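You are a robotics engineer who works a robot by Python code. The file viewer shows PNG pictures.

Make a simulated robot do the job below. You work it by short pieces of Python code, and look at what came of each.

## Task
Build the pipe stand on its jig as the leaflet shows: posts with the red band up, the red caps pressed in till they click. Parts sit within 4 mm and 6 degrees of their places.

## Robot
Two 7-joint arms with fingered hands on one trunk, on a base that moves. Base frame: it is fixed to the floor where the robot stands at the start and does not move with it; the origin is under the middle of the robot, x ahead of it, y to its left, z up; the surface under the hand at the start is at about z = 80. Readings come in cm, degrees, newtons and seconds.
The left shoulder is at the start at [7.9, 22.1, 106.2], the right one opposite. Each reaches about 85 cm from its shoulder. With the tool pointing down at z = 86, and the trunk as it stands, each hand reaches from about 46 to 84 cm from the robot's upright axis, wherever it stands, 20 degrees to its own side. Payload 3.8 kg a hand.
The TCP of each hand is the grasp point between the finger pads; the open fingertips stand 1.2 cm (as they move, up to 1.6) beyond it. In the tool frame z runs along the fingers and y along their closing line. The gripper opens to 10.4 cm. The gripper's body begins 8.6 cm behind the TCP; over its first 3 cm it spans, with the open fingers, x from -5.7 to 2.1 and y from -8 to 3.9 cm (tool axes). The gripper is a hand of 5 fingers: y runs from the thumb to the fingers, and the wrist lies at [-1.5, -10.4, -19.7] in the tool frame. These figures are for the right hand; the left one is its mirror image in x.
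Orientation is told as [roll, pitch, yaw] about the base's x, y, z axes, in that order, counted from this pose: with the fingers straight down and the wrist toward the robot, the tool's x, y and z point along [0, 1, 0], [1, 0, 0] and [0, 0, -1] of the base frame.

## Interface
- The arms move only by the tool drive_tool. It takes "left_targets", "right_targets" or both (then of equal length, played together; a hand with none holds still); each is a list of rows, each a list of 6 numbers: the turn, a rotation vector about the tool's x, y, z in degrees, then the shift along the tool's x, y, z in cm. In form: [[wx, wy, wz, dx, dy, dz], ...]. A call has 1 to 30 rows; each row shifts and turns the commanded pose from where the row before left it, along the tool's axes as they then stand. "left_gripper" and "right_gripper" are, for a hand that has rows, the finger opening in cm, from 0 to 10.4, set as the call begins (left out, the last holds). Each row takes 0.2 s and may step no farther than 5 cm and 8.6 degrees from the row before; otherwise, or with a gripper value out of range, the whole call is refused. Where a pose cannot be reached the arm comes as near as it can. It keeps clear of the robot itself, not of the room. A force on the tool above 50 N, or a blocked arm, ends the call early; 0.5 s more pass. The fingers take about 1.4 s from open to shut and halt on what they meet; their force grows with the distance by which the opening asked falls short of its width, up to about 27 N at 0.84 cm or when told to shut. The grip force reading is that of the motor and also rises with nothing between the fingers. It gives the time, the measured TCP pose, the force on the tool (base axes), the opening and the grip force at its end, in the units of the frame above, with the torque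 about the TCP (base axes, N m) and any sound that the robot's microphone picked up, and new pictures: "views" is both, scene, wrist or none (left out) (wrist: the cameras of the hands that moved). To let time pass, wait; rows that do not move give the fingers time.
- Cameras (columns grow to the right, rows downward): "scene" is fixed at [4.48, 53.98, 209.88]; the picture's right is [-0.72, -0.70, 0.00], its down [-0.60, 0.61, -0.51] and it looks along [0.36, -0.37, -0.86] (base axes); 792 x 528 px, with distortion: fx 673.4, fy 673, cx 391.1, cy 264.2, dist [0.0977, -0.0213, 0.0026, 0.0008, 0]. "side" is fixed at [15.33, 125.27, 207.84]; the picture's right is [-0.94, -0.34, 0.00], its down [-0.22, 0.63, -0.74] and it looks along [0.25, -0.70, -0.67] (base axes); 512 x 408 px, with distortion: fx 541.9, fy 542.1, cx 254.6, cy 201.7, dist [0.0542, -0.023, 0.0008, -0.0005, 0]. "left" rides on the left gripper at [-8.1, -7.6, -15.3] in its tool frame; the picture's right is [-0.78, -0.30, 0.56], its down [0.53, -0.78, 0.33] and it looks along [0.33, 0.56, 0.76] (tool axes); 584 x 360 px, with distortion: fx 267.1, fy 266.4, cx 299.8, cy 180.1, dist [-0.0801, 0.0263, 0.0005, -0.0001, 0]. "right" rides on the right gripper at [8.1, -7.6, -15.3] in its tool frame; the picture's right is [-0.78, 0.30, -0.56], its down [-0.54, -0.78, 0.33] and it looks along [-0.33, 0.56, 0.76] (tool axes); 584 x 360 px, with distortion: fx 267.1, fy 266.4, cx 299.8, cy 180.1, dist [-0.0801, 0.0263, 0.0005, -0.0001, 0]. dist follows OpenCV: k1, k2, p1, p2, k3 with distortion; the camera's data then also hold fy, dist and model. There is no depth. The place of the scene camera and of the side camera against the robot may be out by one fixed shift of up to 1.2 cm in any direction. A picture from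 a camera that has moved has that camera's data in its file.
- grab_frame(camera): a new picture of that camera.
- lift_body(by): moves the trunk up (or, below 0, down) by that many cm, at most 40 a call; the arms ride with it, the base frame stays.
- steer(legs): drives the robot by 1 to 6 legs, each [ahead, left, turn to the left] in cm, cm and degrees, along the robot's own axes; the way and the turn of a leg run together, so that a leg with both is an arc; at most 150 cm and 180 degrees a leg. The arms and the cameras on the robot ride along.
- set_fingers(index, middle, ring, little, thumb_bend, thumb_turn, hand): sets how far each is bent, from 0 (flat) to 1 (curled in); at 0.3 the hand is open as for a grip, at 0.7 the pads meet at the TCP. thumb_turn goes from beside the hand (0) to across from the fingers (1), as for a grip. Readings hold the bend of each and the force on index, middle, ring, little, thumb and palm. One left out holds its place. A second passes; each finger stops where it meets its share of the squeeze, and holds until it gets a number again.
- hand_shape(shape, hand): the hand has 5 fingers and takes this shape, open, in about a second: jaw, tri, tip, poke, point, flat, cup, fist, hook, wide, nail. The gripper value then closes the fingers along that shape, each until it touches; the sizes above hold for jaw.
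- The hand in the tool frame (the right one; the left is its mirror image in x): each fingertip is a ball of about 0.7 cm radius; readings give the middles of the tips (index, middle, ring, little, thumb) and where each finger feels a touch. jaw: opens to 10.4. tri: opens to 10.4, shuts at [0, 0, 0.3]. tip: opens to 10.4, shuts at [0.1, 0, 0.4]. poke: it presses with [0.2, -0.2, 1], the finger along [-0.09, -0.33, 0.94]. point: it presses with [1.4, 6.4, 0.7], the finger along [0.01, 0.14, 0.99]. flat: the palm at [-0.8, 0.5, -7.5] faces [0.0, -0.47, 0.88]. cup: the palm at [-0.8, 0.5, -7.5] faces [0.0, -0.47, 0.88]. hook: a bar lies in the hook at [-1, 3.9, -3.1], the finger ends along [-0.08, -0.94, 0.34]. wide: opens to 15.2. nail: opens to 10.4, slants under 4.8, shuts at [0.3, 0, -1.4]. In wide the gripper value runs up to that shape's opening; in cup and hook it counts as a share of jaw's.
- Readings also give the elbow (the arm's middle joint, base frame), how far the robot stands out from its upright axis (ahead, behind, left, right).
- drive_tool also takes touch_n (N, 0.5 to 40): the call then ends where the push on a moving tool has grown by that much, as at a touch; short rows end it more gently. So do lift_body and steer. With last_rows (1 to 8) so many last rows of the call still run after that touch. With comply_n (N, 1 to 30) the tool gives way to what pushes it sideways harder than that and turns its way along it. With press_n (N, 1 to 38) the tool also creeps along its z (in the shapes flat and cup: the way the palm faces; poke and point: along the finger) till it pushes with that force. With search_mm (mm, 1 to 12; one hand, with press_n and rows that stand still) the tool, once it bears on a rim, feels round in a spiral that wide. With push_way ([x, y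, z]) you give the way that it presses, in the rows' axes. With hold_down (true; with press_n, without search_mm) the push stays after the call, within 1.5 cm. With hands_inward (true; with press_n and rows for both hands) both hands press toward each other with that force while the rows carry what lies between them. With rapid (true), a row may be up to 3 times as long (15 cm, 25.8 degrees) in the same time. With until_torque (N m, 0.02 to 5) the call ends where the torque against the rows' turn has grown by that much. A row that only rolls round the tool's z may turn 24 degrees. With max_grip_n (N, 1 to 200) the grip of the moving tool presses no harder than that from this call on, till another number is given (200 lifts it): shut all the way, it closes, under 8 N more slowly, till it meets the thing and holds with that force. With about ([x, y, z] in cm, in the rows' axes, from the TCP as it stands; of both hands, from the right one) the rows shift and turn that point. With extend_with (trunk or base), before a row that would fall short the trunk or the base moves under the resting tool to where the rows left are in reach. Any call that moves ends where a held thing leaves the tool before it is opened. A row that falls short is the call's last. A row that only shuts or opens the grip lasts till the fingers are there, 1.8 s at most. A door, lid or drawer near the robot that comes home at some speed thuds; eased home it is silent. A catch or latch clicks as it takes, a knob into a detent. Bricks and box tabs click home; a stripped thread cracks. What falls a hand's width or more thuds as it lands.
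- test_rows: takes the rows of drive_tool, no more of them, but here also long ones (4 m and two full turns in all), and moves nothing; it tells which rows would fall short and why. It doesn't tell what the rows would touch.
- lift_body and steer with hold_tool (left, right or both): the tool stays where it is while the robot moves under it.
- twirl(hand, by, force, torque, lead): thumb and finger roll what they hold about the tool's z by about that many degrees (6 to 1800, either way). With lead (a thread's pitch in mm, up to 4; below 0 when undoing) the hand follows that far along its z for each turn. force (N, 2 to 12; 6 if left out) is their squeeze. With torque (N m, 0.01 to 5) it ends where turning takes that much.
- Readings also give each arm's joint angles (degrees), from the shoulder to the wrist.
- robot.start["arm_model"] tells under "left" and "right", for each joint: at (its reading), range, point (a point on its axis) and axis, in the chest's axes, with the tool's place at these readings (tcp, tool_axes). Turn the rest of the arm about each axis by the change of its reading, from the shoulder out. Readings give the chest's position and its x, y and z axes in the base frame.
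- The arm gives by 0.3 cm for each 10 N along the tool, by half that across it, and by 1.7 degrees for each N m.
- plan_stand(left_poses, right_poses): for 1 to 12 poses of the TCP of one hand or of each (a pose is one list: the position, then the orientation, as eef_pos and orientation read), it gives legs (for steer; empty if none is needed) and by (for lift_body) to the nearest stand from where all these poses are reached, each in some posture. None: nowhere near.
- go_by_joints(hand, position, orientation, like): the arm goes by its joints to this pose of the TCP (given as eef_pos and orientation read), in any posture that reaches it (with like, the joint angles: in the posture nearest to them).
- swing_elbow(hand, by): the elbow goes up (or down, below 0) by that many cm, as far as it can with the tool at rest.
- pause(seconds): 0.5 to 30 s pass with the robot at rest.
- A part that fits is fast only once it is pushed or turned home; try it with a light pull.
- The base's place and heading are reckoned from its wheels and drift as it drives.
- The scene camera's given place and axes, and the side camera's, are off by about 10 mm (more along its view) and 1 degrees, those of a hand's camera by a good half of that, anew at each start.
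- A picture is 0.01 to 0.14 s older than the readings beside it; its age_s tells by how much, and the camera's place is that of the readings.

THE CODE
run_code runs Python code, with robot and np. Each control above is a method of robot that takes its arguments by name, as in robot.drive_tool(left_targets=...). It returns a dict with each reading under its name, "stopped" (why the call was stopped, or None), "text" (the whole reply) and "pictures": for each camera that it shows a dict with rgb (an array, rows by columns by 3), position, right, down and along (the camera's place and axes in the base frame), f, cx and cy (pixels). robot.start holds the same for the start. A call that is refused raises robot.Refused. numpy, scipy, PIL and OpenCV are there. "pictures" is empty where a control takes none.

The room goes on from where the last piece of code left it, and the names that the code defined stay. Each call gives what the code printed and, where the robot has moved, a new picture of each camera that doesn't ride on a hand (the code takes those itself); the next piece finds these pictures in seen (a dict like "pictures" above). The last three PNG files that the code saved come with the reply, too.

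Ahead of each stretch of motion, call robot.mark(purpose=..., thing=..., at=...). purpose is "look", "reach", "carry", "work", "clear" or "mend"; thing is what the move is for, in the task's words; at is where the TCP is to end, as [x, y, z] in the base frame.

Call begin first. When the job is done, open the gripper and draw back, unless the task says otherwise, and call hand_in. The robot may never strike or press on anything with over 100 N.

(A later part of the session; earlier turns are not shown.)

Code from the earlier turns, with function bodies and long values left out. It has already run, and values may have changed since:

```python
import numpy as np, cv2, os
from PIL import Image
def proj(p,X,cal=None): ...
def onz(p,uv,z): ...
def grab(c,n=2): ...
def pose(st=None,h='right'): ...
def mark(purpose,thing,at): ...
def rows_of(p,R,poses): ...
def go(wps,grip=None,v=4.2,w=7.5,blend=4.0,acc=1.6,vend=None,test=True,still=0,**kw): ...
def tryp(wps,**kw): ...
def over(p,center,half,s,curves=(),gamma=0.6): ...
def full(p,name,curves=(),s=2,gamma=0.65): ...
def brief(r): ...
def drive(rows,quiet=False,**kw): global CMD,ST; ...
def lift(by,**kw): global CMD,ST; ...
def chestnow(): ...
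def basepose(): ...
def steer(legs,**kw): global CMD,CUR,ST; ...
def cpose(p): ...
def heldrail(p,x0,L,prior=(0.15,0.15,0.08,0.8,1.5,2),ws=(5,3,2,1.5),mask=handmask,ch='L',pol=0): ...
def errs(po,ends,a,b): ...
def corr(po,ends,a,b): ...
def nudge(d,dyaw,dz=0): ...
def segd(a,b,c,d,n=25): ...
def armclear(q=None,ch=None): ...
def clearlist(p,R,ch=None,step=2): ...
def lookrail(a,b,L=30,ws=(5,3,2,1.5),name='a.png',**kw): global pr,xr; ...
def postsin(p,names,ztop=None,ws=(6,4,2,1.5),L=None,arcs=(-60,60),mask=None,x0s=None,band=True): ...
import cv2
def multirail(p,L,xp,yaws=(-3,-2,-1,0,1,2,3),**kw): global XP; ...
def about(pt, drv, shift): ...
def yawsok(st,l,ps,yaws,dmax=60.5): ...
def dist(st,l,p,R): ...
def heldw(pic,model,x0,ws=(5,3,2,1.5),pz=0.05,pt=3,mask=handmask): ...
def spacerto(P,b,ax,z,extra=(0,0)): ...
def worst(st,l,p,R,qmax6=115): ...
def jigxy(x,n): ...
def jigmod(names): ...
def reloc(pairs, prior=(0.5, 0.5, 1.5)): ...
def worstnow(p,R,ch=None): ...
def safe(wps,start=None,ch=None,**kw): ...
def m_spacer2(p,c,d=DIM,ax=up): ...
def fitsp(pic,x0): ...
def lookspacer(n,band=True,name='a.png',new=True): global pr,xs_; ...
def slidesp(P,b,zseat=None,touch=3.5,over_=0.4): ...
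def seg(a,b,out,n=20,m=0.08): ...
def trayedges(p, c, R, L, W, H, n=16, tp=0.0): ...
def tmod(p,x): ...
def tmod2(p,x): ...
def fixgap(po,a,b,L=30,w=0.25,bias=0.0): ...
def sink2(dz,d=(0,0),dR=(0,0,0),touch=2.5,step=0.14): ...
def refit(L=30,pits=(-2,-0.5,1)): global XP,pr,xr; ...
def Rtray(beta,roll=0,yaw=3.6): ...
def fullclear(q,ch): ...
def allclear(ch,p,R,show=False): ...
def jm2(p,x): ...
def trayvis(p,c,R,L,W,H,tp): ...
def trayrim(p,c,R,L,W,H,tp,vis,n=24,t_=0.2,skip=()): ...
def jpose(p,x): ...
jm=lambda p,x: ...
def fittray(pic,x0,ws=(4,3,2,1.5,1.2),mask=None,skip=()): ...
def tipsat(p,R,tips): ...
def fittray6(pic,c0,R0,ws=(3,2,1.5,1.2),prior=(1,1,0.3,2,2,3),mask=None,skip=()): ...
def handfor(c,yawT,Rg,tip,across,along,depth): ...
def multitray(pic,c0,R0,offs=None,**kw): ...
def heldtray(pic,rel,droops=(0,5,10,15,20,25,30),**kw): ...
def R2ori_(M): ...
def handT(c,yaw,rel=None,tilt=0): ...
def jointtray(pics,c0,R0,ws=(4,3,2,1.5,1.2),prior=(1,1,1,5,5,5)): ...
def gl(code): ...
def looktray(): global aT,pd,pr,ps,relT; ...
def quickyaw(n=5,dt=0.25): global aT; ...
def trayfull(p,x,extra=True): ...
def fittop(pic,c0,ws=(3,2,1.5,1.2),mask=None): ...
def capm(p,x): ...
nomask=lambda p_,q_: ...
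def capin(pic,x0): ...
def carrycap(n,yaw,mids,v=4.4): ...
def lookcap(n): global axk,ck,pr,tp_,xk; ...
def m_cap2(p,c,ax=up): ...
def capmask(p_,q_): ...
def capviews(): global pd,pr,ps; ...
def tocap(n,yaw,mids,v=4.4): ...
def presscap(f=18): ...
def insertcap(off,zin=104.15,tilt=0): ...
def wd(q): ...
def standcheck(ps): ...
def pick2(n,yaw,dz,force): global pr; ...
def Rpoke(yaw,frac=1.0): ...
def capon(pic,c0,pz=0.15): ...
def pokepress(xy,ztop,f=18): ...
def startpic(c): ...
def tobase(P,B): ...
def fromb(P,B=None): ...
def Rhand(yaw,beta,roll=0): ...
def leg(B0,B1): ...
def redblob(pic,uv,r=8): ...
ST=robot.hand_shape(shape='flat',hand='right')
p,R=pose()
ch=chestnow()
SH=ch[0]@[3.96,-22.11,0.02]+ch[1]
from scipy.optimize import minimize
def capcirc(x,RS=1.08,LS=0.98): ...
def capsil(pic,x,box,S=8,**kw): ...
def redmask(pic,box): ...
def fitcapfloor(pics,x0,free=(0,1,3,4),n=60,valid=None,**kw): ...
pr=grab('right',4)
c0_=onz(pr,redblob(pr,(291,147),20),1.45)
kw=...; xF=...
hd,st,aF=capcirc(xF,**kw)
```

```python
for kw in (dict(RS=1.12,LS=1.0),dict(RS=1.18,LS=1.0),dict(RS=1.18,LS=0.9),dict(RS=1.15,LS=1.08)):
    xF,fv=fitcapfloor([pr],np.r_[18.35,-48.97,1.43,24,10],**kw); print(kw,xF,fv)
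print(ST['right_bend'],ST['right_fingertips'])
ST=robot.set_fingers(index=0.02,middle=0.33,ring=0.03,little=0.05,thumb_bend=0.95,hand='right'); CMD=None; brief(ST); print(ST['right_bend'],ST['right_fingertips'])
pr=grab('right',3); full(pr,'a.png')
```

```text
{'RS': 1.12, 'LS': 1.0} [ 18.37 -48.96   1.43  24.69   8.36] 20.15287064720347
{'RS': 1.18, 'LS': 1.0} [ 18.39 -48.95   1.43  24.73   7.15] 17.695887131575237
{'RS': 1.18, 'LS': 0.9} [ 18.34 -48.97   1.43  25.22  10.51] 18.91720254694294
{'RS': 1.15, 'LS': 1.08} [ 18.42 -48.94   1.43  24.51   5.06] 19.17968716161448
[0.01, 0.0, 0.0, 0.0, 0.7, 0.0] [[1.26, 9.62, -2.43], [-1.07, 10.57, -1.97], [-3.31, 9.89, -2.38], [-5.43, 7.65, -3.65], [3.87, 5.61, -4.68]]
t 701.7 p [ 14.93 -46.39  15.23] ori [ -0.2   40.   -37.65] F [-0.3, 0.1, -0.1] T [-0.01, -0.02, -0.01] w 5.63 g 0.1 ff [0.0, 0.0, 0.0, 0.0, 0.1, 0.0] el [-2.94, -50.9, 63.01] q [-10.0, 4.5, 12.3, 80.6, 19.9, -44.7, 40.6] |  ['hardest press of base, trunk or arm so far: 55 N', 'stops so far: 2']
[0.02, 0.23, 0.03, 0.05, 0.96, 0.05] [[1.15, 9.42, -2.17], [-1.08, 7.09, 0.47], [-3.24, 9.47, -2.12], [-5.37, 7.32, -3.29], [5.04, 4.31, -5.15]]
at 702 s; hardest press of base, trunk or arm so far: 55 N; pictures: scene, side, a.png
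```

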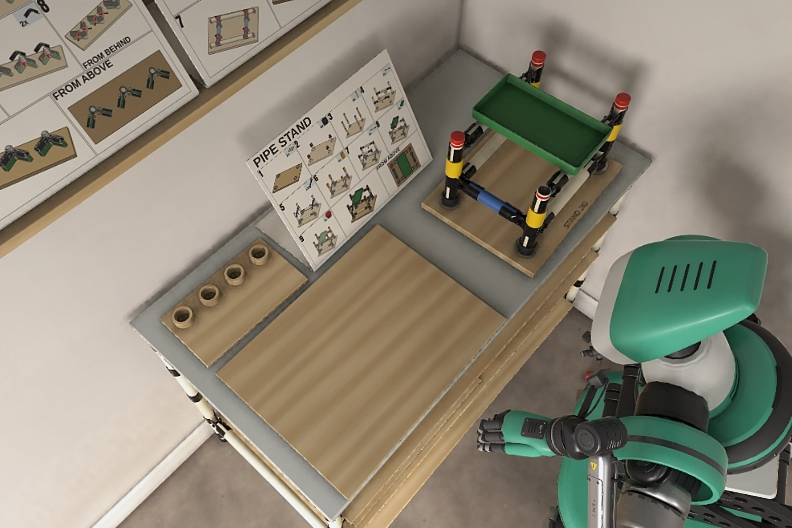

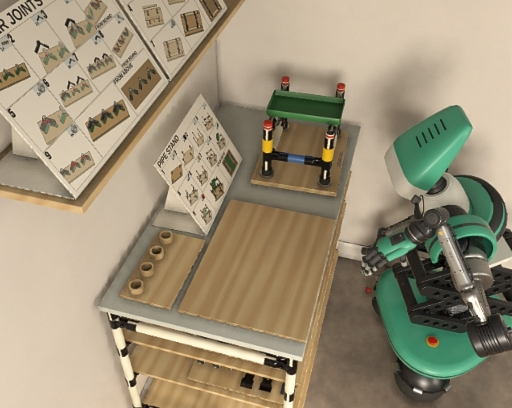

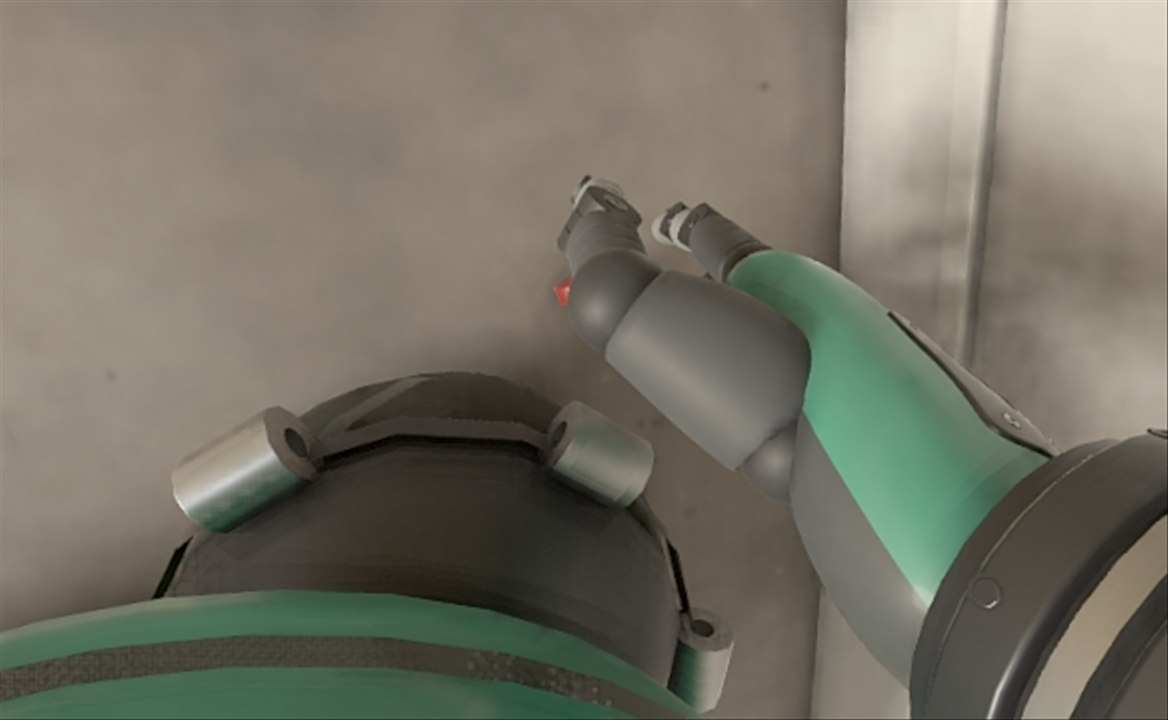

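```python
B=basepose(); mark('mend','fallen red cap',pose()[0]+[-5,2,0])
steer([leg(B,B+[-5.0,2.0,0])])
ST=robot.set_fingers(thumb_bend=0.75,thumb_turn=1.0,hand='right'); CMD=None; brief(ST); print(ST['right_bend'],ST['right_fingertips'])
pr=grab('right',4); full(pr,'a.png')
```

```text
t 703.3 p [  9.88 -44.26  15.25] ori [ -0.2   40.   -37.65] F [0.9, 0.2, 0.8] T [0.01, -0.01, 0.01] w 5.74 g 0.0 ff [0.1, 0.0, 0.0, 0.0, 0.0, 0.0] el [-7.93, -48.4, 63.37] q [-10.0, 4.5, 12.3, 80.5, 19.9, -44.7, 40.6] |  ['hardest press of base, trunk or arm so far: 55 N', 'stops so far: 2']
base [-16.16 -26.03  24.85]
t 704.6 p [  9.88 -44.27  15.24] ori [ -0.2   40.2  -37.55] F [-0.8, 0.3, 0.1] T [-0.01, 0.01, 0.02] w 8.34 g 0.1 ff [0.0, 0.0, 0.0, 0.0, 0.0, 0.1] el [-7.93, -48.4, 63.37] q [-10.0, 4.5, 12.3, 80.5, 19.9, -44.7, 40.6] |  ['hardest press of base, trunk or arm so far: 55 N', 'stops so far: 2']
[0.02, 0.33, 0.03, 0.05, 0.83, 0.31] [[1.15, 9.42, -2.17], [-1.07, 5.57, 0.42], [-3.24, 9.47, -2.12], [-5.37, 7.32, -3.29], [6.38, 1.08, -2.67]]
at 705 s; hardest press of base, trunk or arm so far: 55 N; pictures: scene, side, a.png
```

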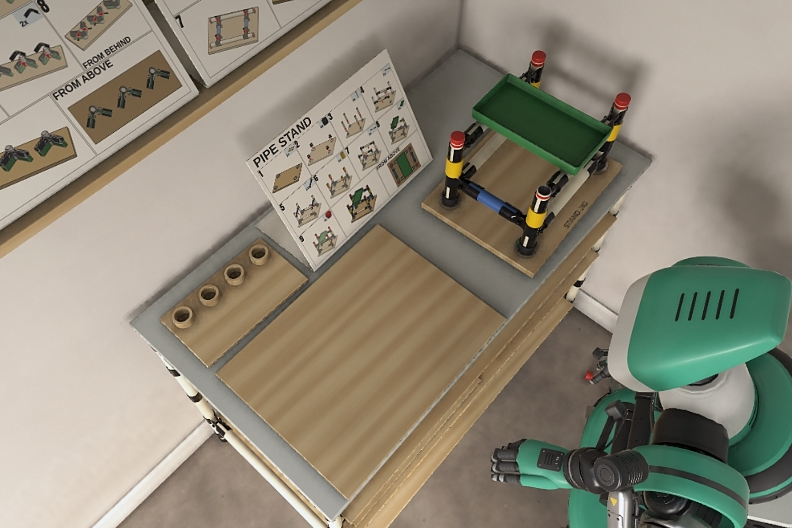

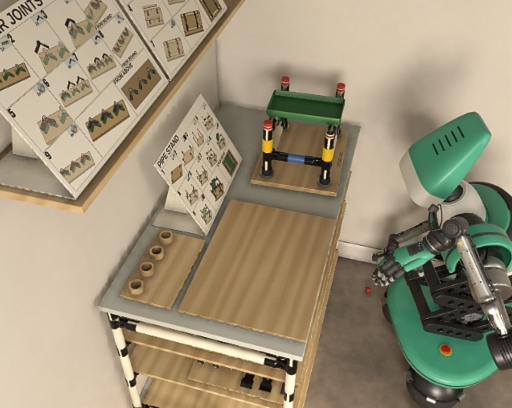

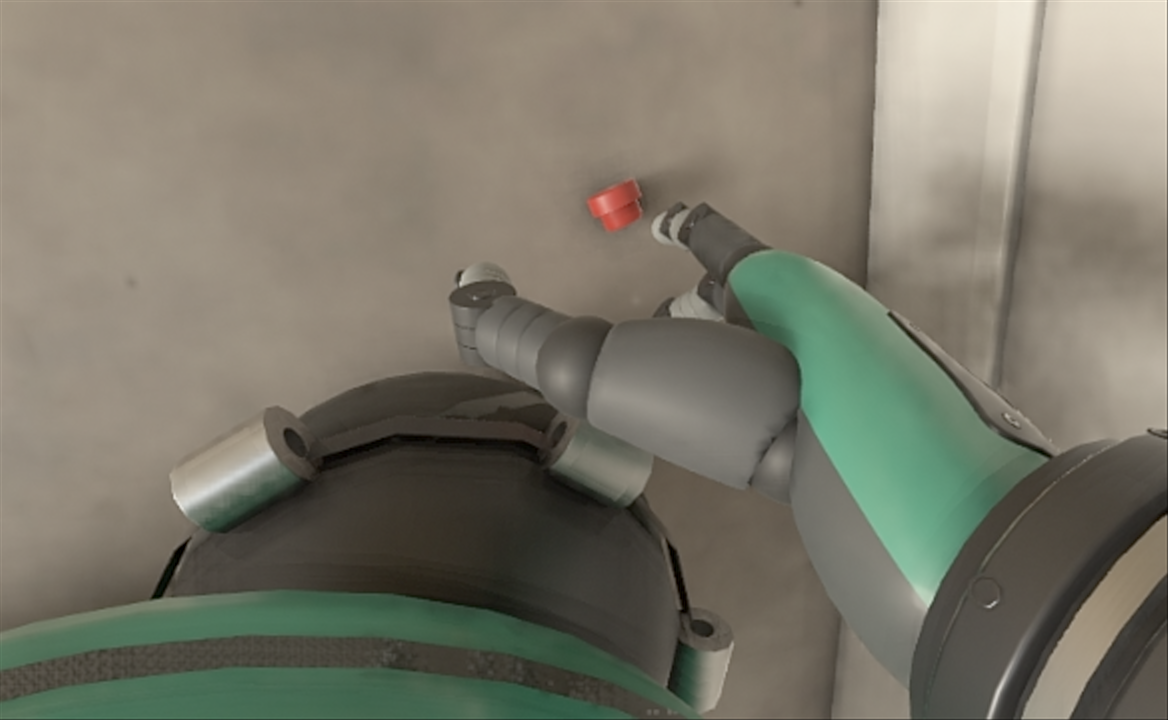

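```python
CK=dict(RS=1.18,LS=1.0)
c0_=onz(pr,redblob(pr,(308,102),20),1.45)
xF,fv=fitcapfloor([pr],np.r_[c0_[:2],1.43,24,8],**CK); print(xF,fv)
def floorpose(xF,zb=1.95,gap=0.45,beta=28.6,Mt=(-1.07,5.57,0.42),It=(1.1,7.92,-0.83)):
    Mt=np.array(Mt); It=np.array(It); R_=Rhand(0,beta); d_=R_@(It-Mt); psi=xF[3]-np.degrees(np.arctan2(d_[1],d_[0]))
    R_=Rhand(psi,beta); a_=np.array([np.cos(np.radians(xF[3])),np.sin(np.radians(xF[3])),0]); b_=np.array([np.cos(np.radians(psi)),np.sin(np.radians(psi)),0])
    Mw=np.r_[xF[:2],zb]-a_*(1.05+0.7)-b_*gap
    return Mw-R_@Mt,R_,psi,np.linalg.norm(d_)
Pg,Rg,psi,sep=floorpose(xF); print(Pg,psi,sep)
p,R=pose(); wps=[(Pg+[0,0,4],Rg)]
print(tryp(wps,v=2,w=4,acc=0.8)); print(tryp(wps+[(Pg,Rg)],v=2,w=4,acc=0.8))
W_=Pg+Rg@[-1.5,-10.44,-19.72]; ch=chestnow(); SH=ch[0]@[3.96,-22.11,0.02]+ch[1]; print('d',np.linalg.norm(W_-SH))
B=basepose()
for nm,t_ in (('cam',[8.1,-7.6,-15.3]),('wrist',[-1.5,-10.44,-19.72]),('thumbMCP',[0,-5,-5]),('tcp',[0,0,0])):
    q_=tobase(Pg+Rg@t_,B); print(nm,np.hypot(*q_[:2]).round(1),np.degrees(np.arctan2(q_[1],q_[0])).round(0),q_[2].round(1))
```

```text
[ 18.31 -48.99   1.43  25.38   6.32] 14.670798348068528
[ 12.   -47.48   4.99] -13.810913070938405 3.434224803358102
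9 every row is in reach
every row is in reach
right fingertips at the last pose, as now bent (base frame): [[20.5, -48.6, 6.3], [15.4, -49.5, 5.9], [19.4, -52.8, 6.2], [17.5, -54.5, 8.3], [15.1, -41.6, 10.7]]
11 every row is in reach
every row is in reach
right fingertips at the last pose, as now bent (base frame): [[20.5, -48.6, 2.3], [15.4, -49.5, 1.9], [19.4, -52.8, 2.2], [17.5, -54.5, 4.3], [15.1, -41.6, 6.7]]
d 60.718020620043966
cam 33.6 -49.0 22.1
wrist 36.3 -64.0 27.3
thumbMCP 33.6 -63.0 11.8
tcp 35.4 -62.0 5.0
at 705 s; hardest press of base, trunk or arm so far: 55 N; pictures: scene, side
```

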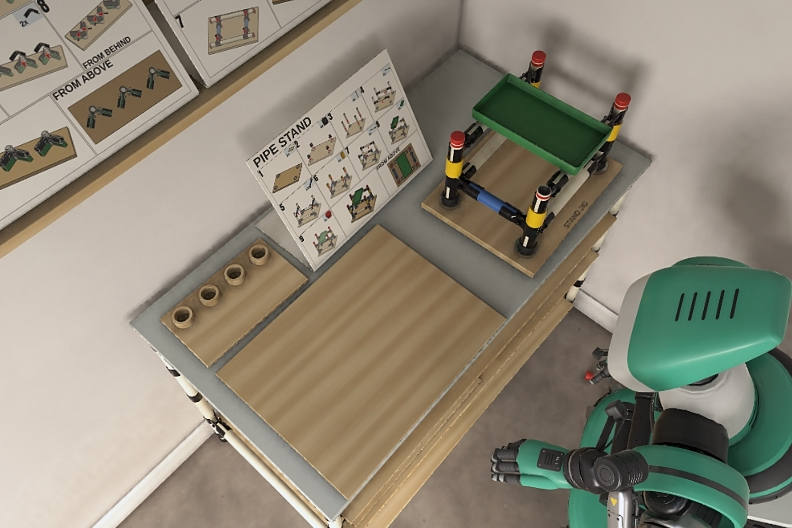

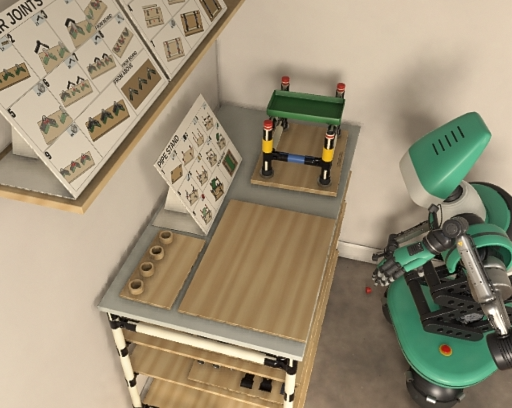

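```python
mark('reach','fallen red cap',Pg)
go([(Pg+[0,0,3],Rg)],v=2,w=4,acc=0.8,touch_n=6)
print(ST['right_bend'],ST['right_fingertips'])
pr=grab('right',4); PRF2=pr
xF,fv=fitcapfloor([pr],xF,**CK); print(xF,fv)
hd,st,aF=capcirc(xF,**CK); tc_,Rc_=cpose(pr); TW=np.array(ST['right_fingertips'])@Rc_.T+tc_; print(TW)
full(pr,'a.png',hd+st+[TW])
```

```text
t 708.5 p [ 12.06 -47.39   7.8 ] ori [ -0.3   28.6  -14.25] F [0.7, 0.1, 0.3] T [-0.04, 0.0, 0.0] w 9.31 g 0.1 ff [0.0, 0.1, 0.1, 0.0, 0.0, 0.0] el [-1.21, -49.52, 60.67] q [2.1, 12.7, -1.3, 54.5, 12.5, -19.8, 34.8] |  ['hardest press of base, trunk or arm so far: 55 N', 'stops so far: 2']
   meas-cmd [ 0.06  0.09 -0.19 -0.25  0.07 -0.29]
[0.02, 0.33, 0.03, 0.05, 0.81, 0.22] [[1.15, 9.42, -2.17], [-1.07, 5.57, 0.42], [-3.24, 9.47, -2.12], [-5.37, 7.32, -3.29], [6.78, 0.15, -2.19]]
[ 18.56 -48.82   1.43  23.75   3.37] 155.75426235890018
[[ 21.22 -48.59   5.15]
 [ 16.19 -49.63   4.73]
 [ 20.17 -52.86   5.11]
 [ 18.37 -54.59   7.18]
 [ 14.7  -41.13   9.57]]
at 708 s; hardest press of base, trunk or arm so far: 55 N; pictures: scene, side, a.png
```

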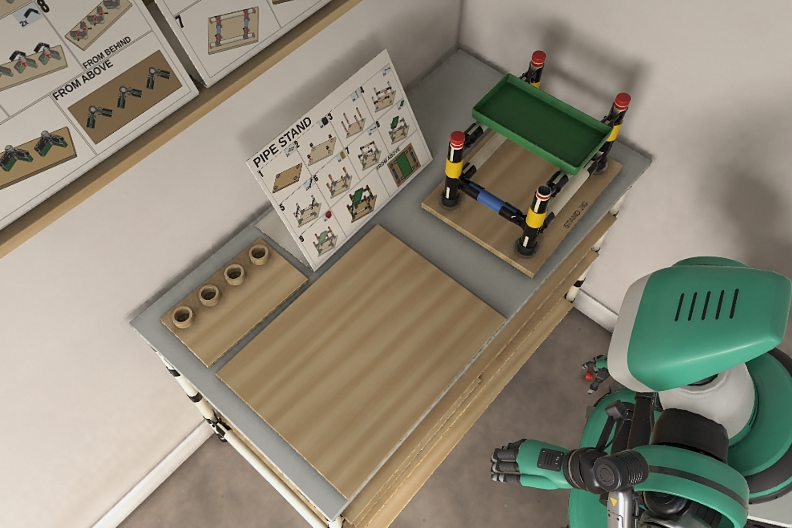

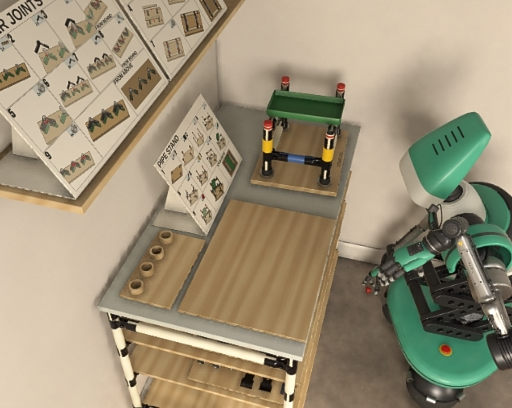

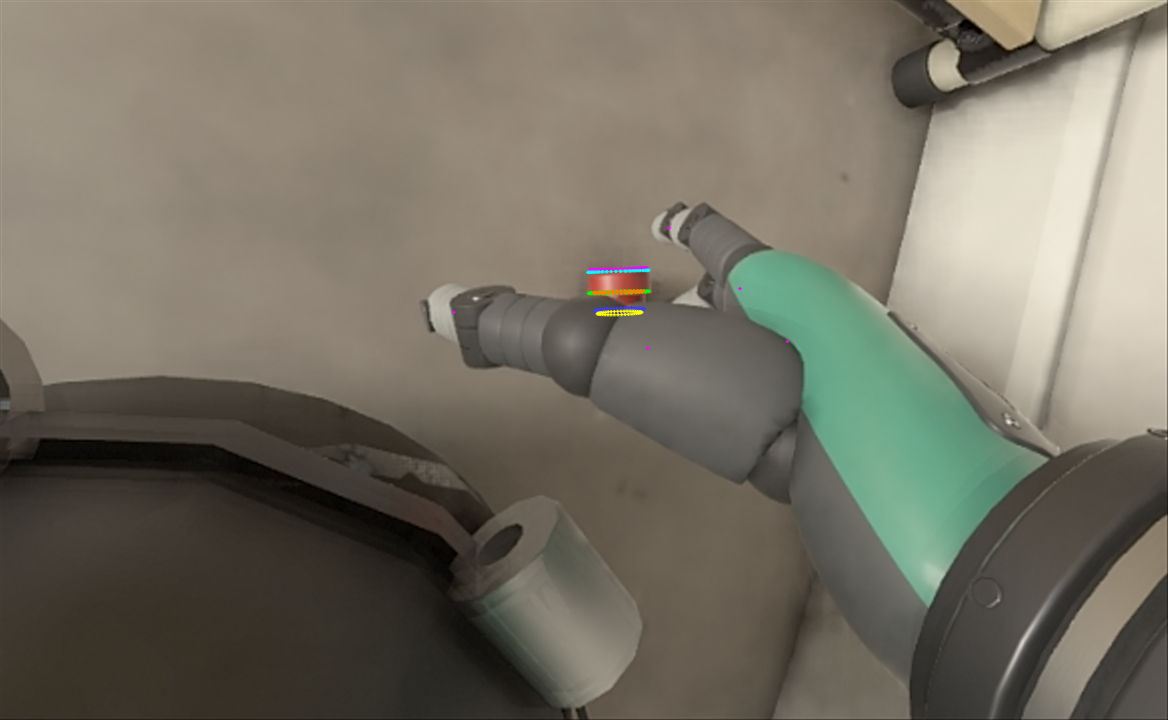

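```python
def fitcapfloor(pics,x0,free=(0,1,3,4),n=60,valids=None,**kw):
    boxes=[tuple((proj(q,np.array(x0[:3]))-n/2).round().astype(int))+(n,) for q in pics]; Ms=[redmask(q,b_) for q,b_ in zip(pics,boxes)]
    Vs=[]
    for i,b_ in enumerate(boxes):
        yy,xx=np.mgrid[b_[1]:b_[1]+n,b_[0]:b_[0]+n]; Vs.append(np.ones((n,n)) if not valids or valids[i] is None else valids[i](xx,yy)*1.0)
    def mk(y_):
        x=np.array(x0,float); x[list(free)]=y_; return x
    f=lambda y_:sum((V*(capsil(q,mk(y_),b_,**kw)-M)**2).sum() for q,b_,M,V in zip(pics,boxes,Ms,Vs))
    y0=np.array(x0,float)[list(free)]; st=np.array([0.3,0.3,0.3,8,8])[list(free)]
    s_=minimize(f,y0,method='Nelder-Mead',options=dict(initial_simplex=np.vstack([y0,y0+np.diag(st)]),xatol=0.005,fatol=0.01,maxiter=600))
    return mk(s_.x),s_.fun
vv=lambda xx,yy:yy<146
x1_,fv=fitcapfloor([pr],np.r_[18.5,-48.9,1.43,24.5,6],free=(0,1,3),valids=[vv],**CK); print(x1_,fv)
x2_,fv=fitcapfloor([pr],np.r_[18.5,-48.9,1.43,24.5,6],free=(0,1,2,3),valids=[vv],**CK); print(x2_,fv)
hd,st,aF=capcirc(x1_,**CK)
Image.fromarray(over(pr,x1_[:3],30,12,hd+st,0.6)).save('a.png')
```

```text
[ 18.41 -48.85   1.43  24.75   6.  ] 4.414821464409773
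[ 18.27 -48.64   1.99  25.01   6.  ] 3.3607957205284653
at 708 s; hardest press of base, trunk or arm so far: 55 N; pictures: a.png
```

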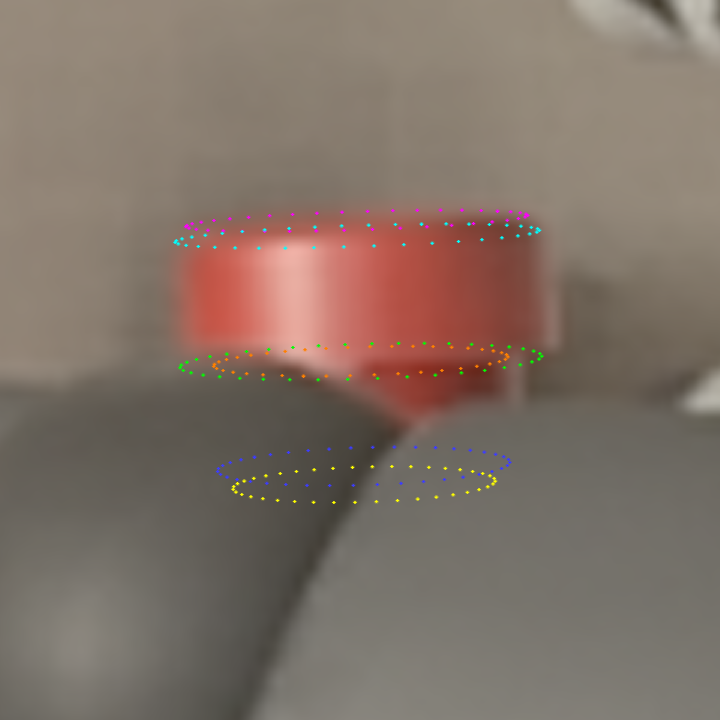

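```python
xF=np.array([18.39,-48.92,1.43,24.9,6])
Pg,Rg,psi,sep=floorpose(xF)
p,R=pose(); d_=Pg-tc_; print(d_)
mark('reach','fallen red cap',Pg)
drive(rows_of(p,R,[(p+d_*[1,1,0.25],Rg),(p+d_*[1,1,0.5],Rg),(p+d_*[1,1,0.7],Rg),(p+d_*[1,1,0.87],Rg),(p+d_,Rg)]),touch_n=3)
def floorlook():
    global pr,TW,tc_,Rc_
    pr=grab('right',3); tc_,Rc_=cpose(pr); TW=np.array(ST['right_fingertips'])@Rc_.T+tc_
    a_=np.array([np.cos(np.radians(xF[3])),np.sin(np.radians(xF[3]))]); n_=np.array([-a_[1],a_[0]])
    print(ST['right_bend'],ST['right_finger forces'],ST.get('right_touch')); print('index,middle along/side/z',[np.r_[(t_[:2]-xF[:2])@a_,(t_[:2]-xF[:2])@n_,t_[2]].round(2) for t_ in TW[:2]])
    hd,st,_=capcirc(xF,**CK)
    Image.fromarray(over(pr,(335,140),(60,50),9,[hd[0],hd[2],st[2],TW[:2]],0.6)).save('a.png')
floorlook()
```

```text
[ 0.18  0.09 -2.78]
t 710.5 p [ 12.11 -47.68   5.18] ori [ -0.1   28.2  -14.25] F [-3.0, -1.0, 6.1] T [-0.14, -0.19, -0.14] w 9.93 g 2.9 ff [0.0, 6.4, 0.0, 0.0, 0.0, 0.1] el [2.08, -47.69, 59.17] q [10.5, 12.8, -5.2, 38.8, 16.8, -11.8, 32.3] | stopped in row 5 (right hand): the force on the tool changed by as much as was asked; the  ['hardest press of base, trunk or arm so far: 55 N', 'stops so far: 2']
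[0.02, 0.34, 0.03, 0.05, 0.78, 0.24] [0.0, 6.4, 0.0, 0.0, 0.0, 0.1] [None, [-0.71, 6.34, 0.05], None, None, None]
index,middle along/side/z [array([ 2.78, -1.17,  2.72]), array([-2.26,  0.2 ,  2.27])]
at 711 s; hardest press of base, trunk or arm so far: 55 N; pictures: scene, side, a.png
```

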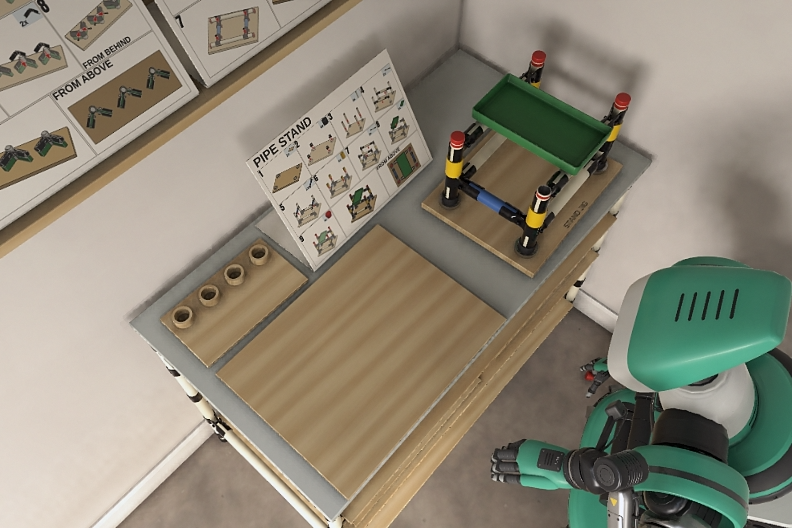

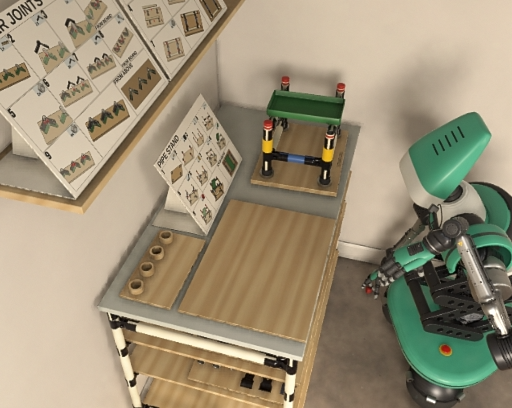

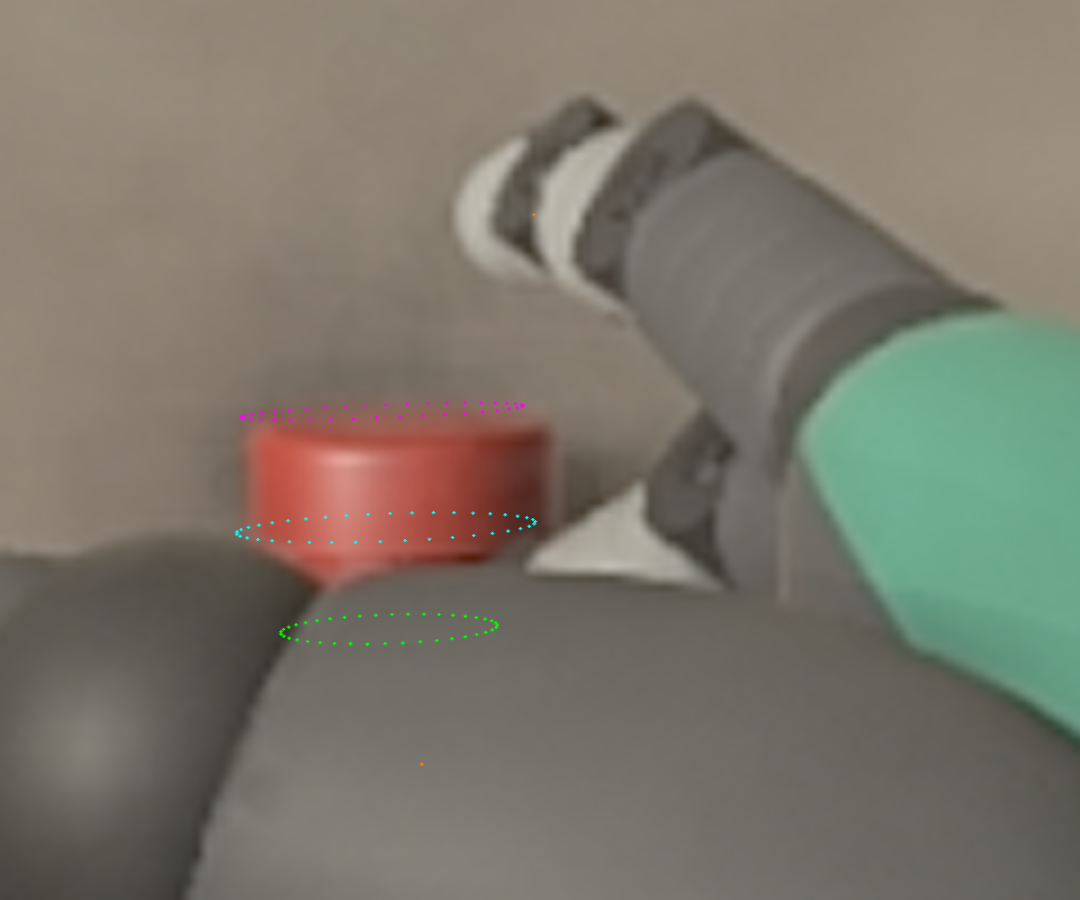

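```python
a_=np.array([np.cos(np.radians(xF[3])),np.sin(np.radians(xF[3])),0])
p,R=pose(); mark('reach','fallen red cap',p-0.35*a_-[0,0,0.2])
drive(rows_of(p,R,[(p-0.25*a_+[0,0,0.1],R),(p-0.4*a_+[0,0,-0.1],R)]))
floorlook()
```

```text
t 711.4 p [ 11.86 -47.51   5.23] ori [  0.1   28.   -14.25] F [0.1, 0.1, -0.4] T [0.02, 0.0, 0.01] w 9.93 g 0.0 ff [0.1, 0.0, 0.0, 0.1, 0.1, 0.0] el [1.92, -47.79, 59.22] q [10.6, 12.7, -5.4, 38.3, 17.2, -11.2, 32.1] |  ['hardest press of base, trunk or arm so far: 55 N', 'stops so far: 2']
   meas-cmd [ 0.13  0.34  0.15  0.12 -0.24 -0.09]
[0.02, 0.32, 0.03, 0.05, 0.78, 0.24] [0.1, 0.0, 0.0, 0.1, 0.1, 0.0] None
index,middle along/side/z [array([ 2.6 , -0.87,  2.47]), array([-2.34,  0.43,  1.88])]
at 713 s; hardest press of base, trunk or arm so far: 55 N; pictures: scene, side, a.png
```

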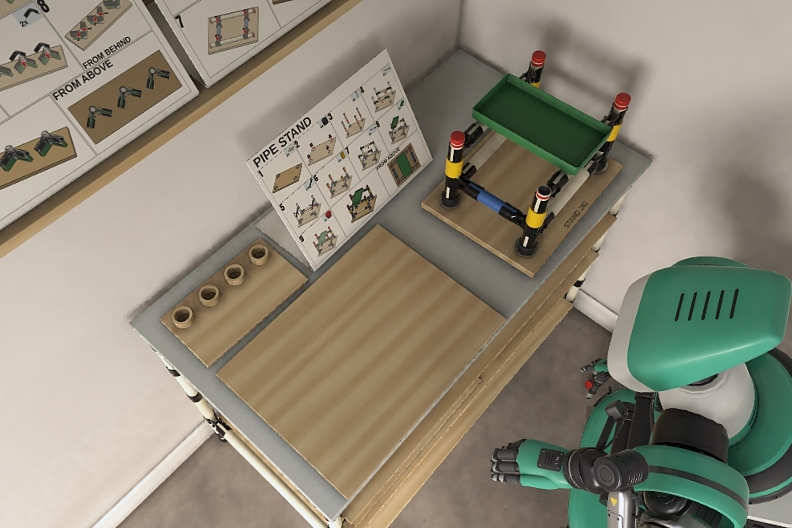

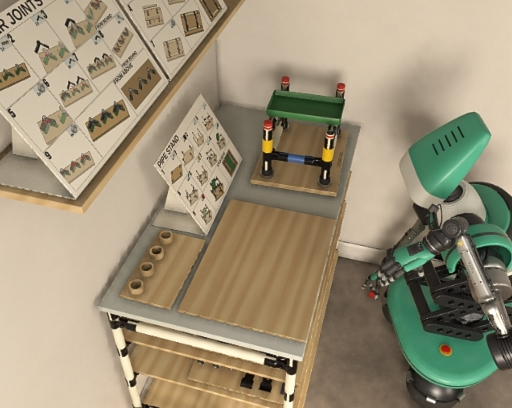

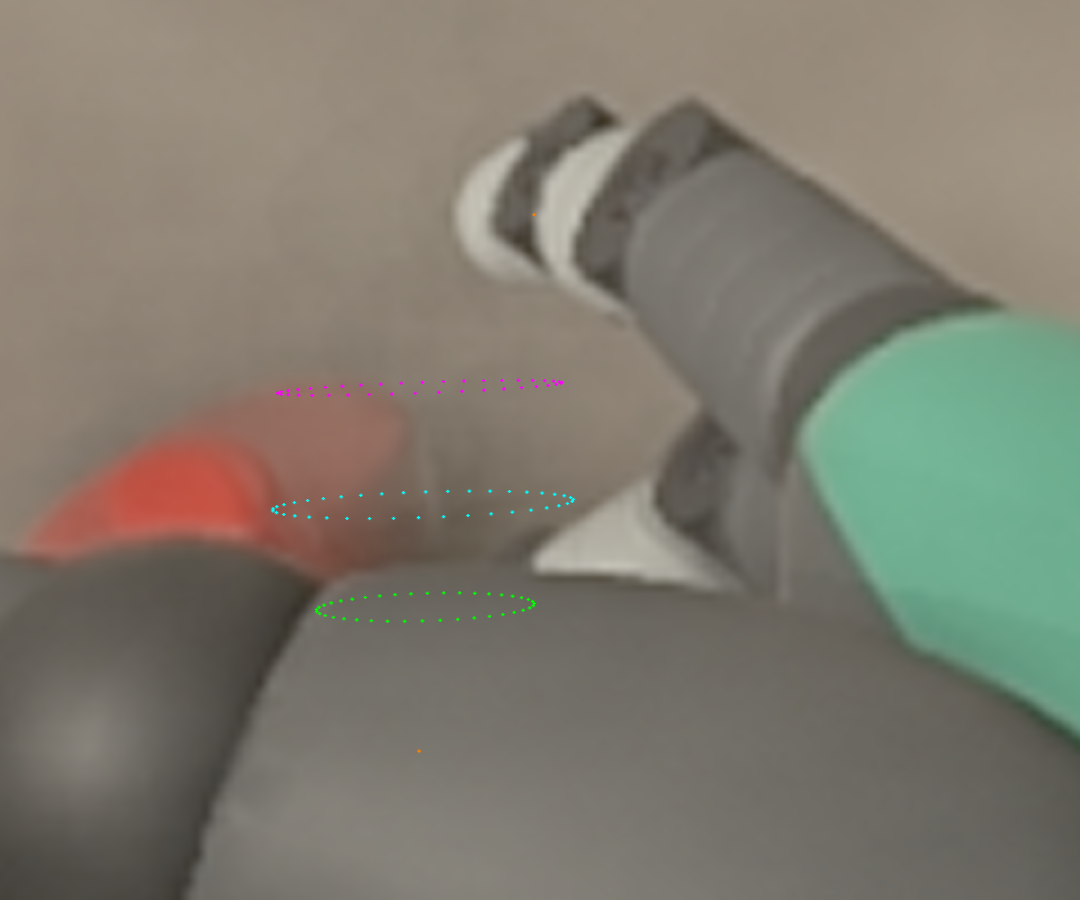

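```python
for k_ in range(4):
    ST=robot.pause(seconds=1.5); ps=grab('scene',1); pd=grab('side',1)
    print(ST['t'],ST['right_finger forces'],onz(ps,redblob(ps,(588,382),14),1.4),onz(pd,redblob(pd,(371,294),10),1.4))
pr=grab('right',2); full(pr,'a.png')
i2=over(ps,(590,380),24,11,[],0.5); i3=over(pd,(371,292),17,16,[],0.5)
Image.fromarray(np.hstack([i2[:520,:520],i3[:520,:520]])).save('c.png')
```

```text
714.0 [0.1, 0.0, 0.0, 0.0, 0.0, 0.1] [ 16.68 -45.96   1.4 ] [ 16.37 -45.83   1.4 ]
715.5 [0.0, 0.0, 0.1, 0.0, 0.0, 0.0] [ 16.68 -45.96   1.4 ] [ 16.38 -45.84   1.4 ]
717.0 [0.0, 0.1, 0.0, 0.1, 0.1, 0.0] [ 16.68 -45.96   1.4 ] [ 16.38 -45.83   1.4 ]
718.5 [0.0, 0.0, 0.1, 0.0, 0.1, 0.0] [ 16.68 -45.96   1.4 ] [ 16.37 -45.83   1.4 ]
at 719 s; hardest press of base, trunk or arm so far: 55 N; pictures: scene, side, a.png, c.png
```

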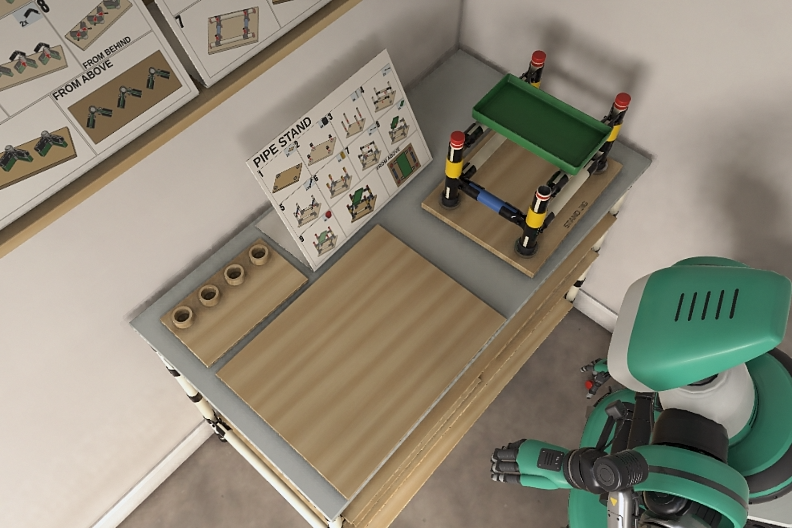

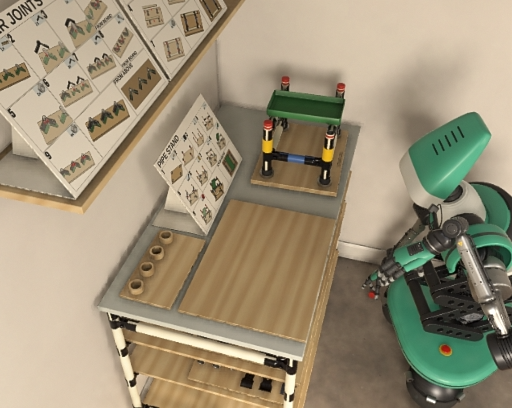

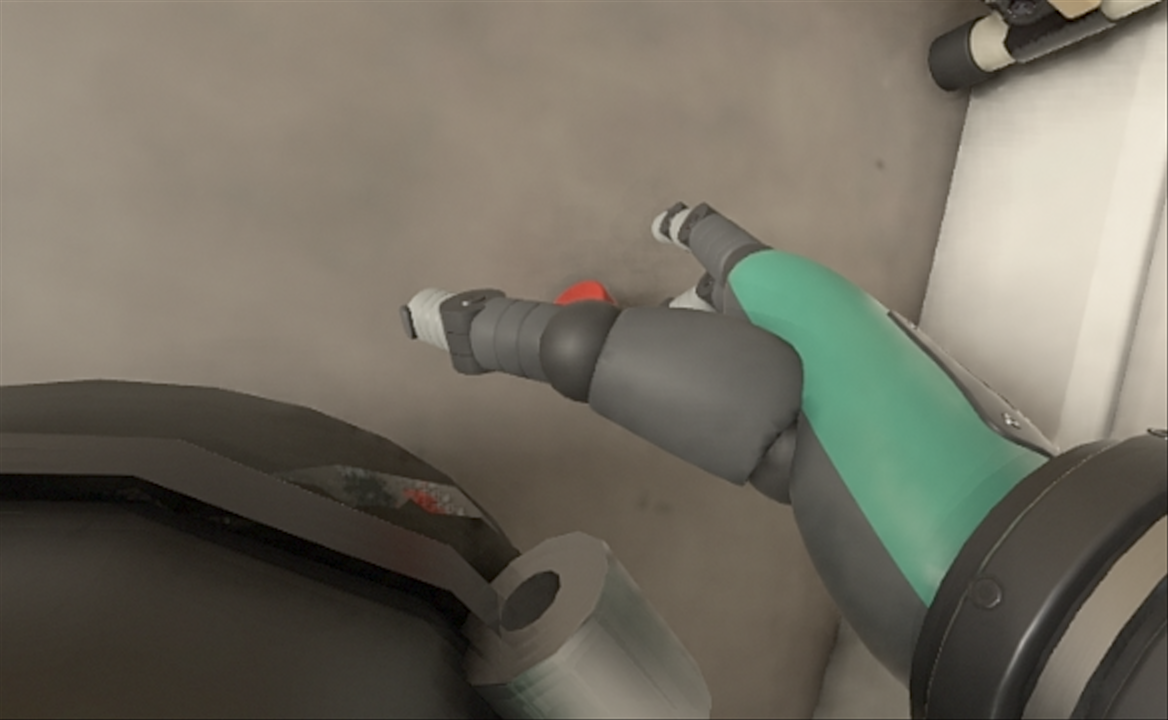

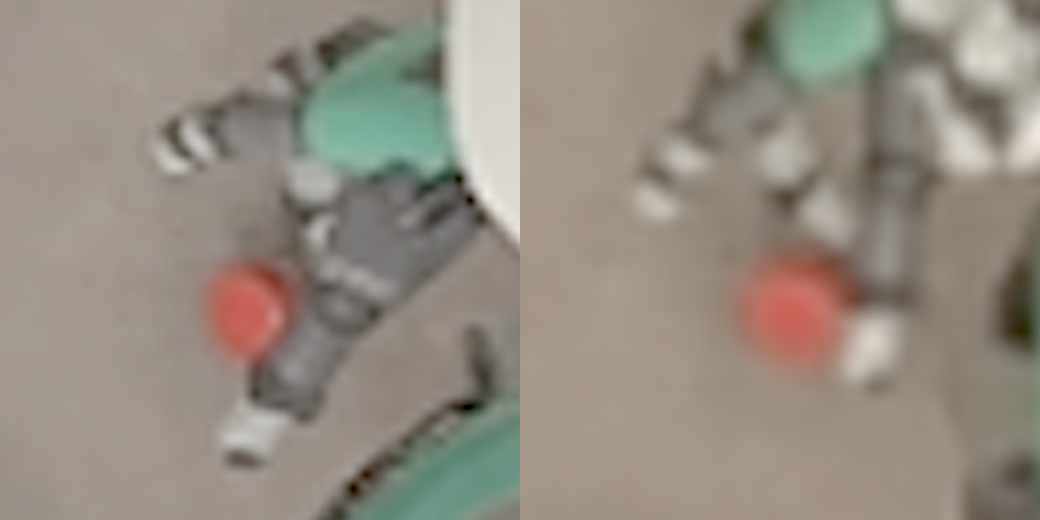

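```python
ps=grab('scene',6); pd=grab('side',6); pr=grab('right',3)
CK=dict(RS=1.2,LS=1.0)
vr=lambda xx,yy:(yy<149)&(yy<151-(292-xx).clip(0)*0.0)
for y0 in (60,80,100):
    x1_,fv=fitcapfloor([pr],np.r_[16.5,-45.9,1.4,y0,11],free=(0,1,3),valids=[vr],**CK); print(x1_,fv)
for pic in (ps,pd):
    for y0 in (60,90):
        x2_,fv=fitcapfloor([pic],np.r_[16.5,-45.9,1.4,y0,11],free=(0,1,3),n=20,**CK); print(pic['cam'],x2_,fv)
hd,st,aF=capcirc(x1_,**CK)
i1=over(pr,x1_[:3],26,10,hd+st,0.6); i2=over(ps,x1_[:3],10,26,hd+st,0.6); i3=over(pd,x1_[:3],8,32.5,hd+st,0.6)
Image.fromarray(np.hstack([i1[:520,:520],i2[:520,:520],i3[:520,:520]])).save('a.png')
```

```text
[ 16.34 -46.78   1.4   60.98  11.  ] 1.7052755777262436
[ 16.34 -46.78   1.4   60.64  11.  ] 1.7132535886997151
[ 16.57 -46.75   1.4  155.26  11.  ] 7.605623169303919
scene [ 16.63 -46.31   1.4   86.74  11.  ] 2.686808061047176
scene [ 16.63 -46.31   1.4   87.58  11.  ] 2.6827600439872747
side [ 16.24 -46.3    1.4   71.86  11.  ] 6.275187622913927
side [ 16.22 -46.34   1.4   70.4   11.  ] 6.2800458998860265
at 719 s; hardest press of base, trunk or arm so far: 55 N; pictures: a.png
```

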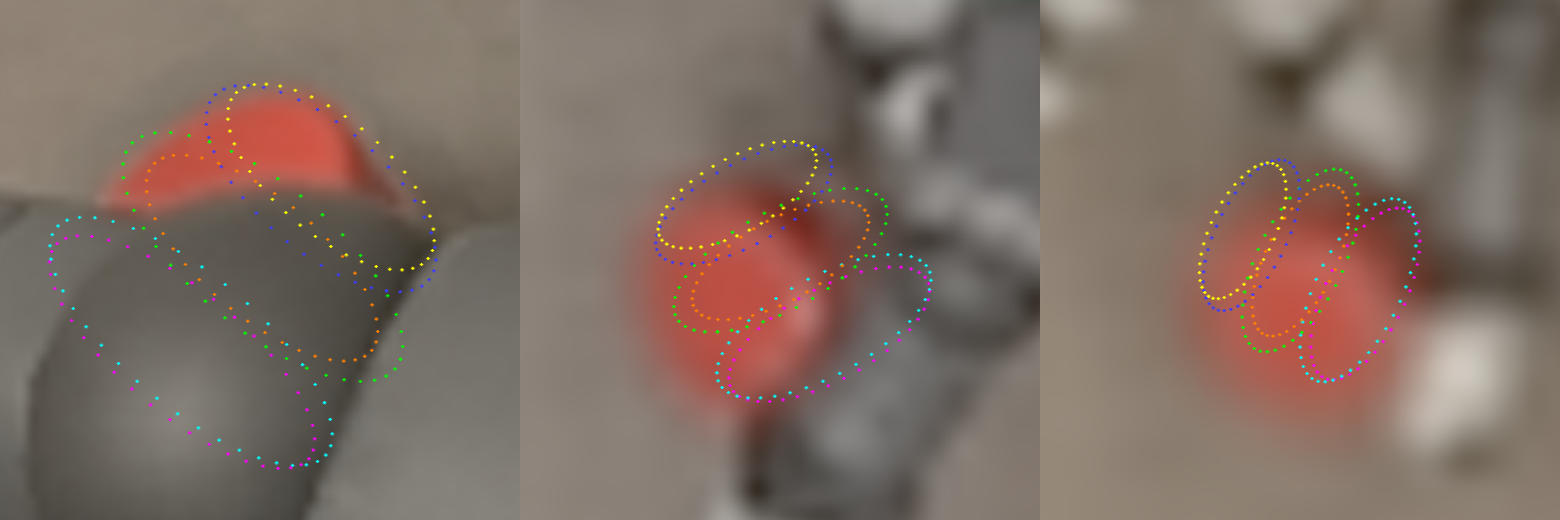

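```python
CMD=None; p,R=pose(); mark('mend','fallen red cap',p+[-4,2,5])
go([(p+[0.8,-0.5,5],None)],v=1.6,w=3,acc=0.8)
B=basepose(); steer([leg(B,B+[-3.9,2.2,0])])
ST=robot.set_fingers(index=0.3,middle=0.0,thumb_turn=1.0,thumb_bend=0.6,hand='right'); CMD=None; brief(ST); print(ST['right_bend'],ST['right_fingertips'])
pr=grab('right',2); full(pr,'a.png')
```

```text
t 719.9 p [ 12.61 -48.17  10.07] ori [  0.3   28.6  -13.95] F [0.1, -0.6, -0.4] T [0.02, -0.03, 0.0] w 9.93 g 0.0 ff [0.1, 0.1, 0.0, 0.1, 0.1, 0.1] el [-3.09, -51.24, 62.05] q [-3.0, 14.7, -0.5, 63.5, 14.8, -23.7, 34.8] |  ['hardest press of base, trunk or arm so far: 55 N', 'stops so far: 2']
   meas-cmd [-0.02 -0.17 -0.19  0.33  0.22 -0.04]
t 721.3 p [  8.55 -45.96  10.  ] ori [  0.3   28.7  -14.05] F [0.4, -1.3, 0.1] T [-0.04, -0.02, -0.02] w 9.93 g 0.0 ff [0.1, 0.0, 0.0, 0.0, 0.1, 0.0] el [-6.82, -48.76, 61.89] q [-2.9, 14.8, -0.6, 63.4, 14.9, -23.6, 34.7] |  ['hardest press of base, trunk or arm so far: 55 N', 'stops so far: 2']
base [-20.16 -23.73  24.05]
t 722.6 p [  8.57 -45.97  10.02] ori [  0.3   28.8  -14.05] F [-0.2, -0.5, -0.6] T [0.01, 0.01, 0.01] w 10.69 g 0.2 ff [0.1, 0.0, 0.0, 0.0, 0.1, 0.0] el [-6.82, -48.76, 61.89] q [-2.9, 14.8, -0.6, 63.4, 14.9, -23.6, 34.7] |  ['hardest press of base, trunk or arm so far: 55 N', 'stops so far: 2']
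[0.14, 0.1, 0.03, 0.05, 0.34, 0.27] [[0.86, 8.04, -0.96], [-1.06, 9.13, -0.97], [-3.24, 9.47, -2.12], [-5.37, 7.32, -3.29], [7.74, -1.93, -2.33]]
at 723 s; hardest press of base, trunk or arm so far: 55 N; pictures: scene, side, a.png
```

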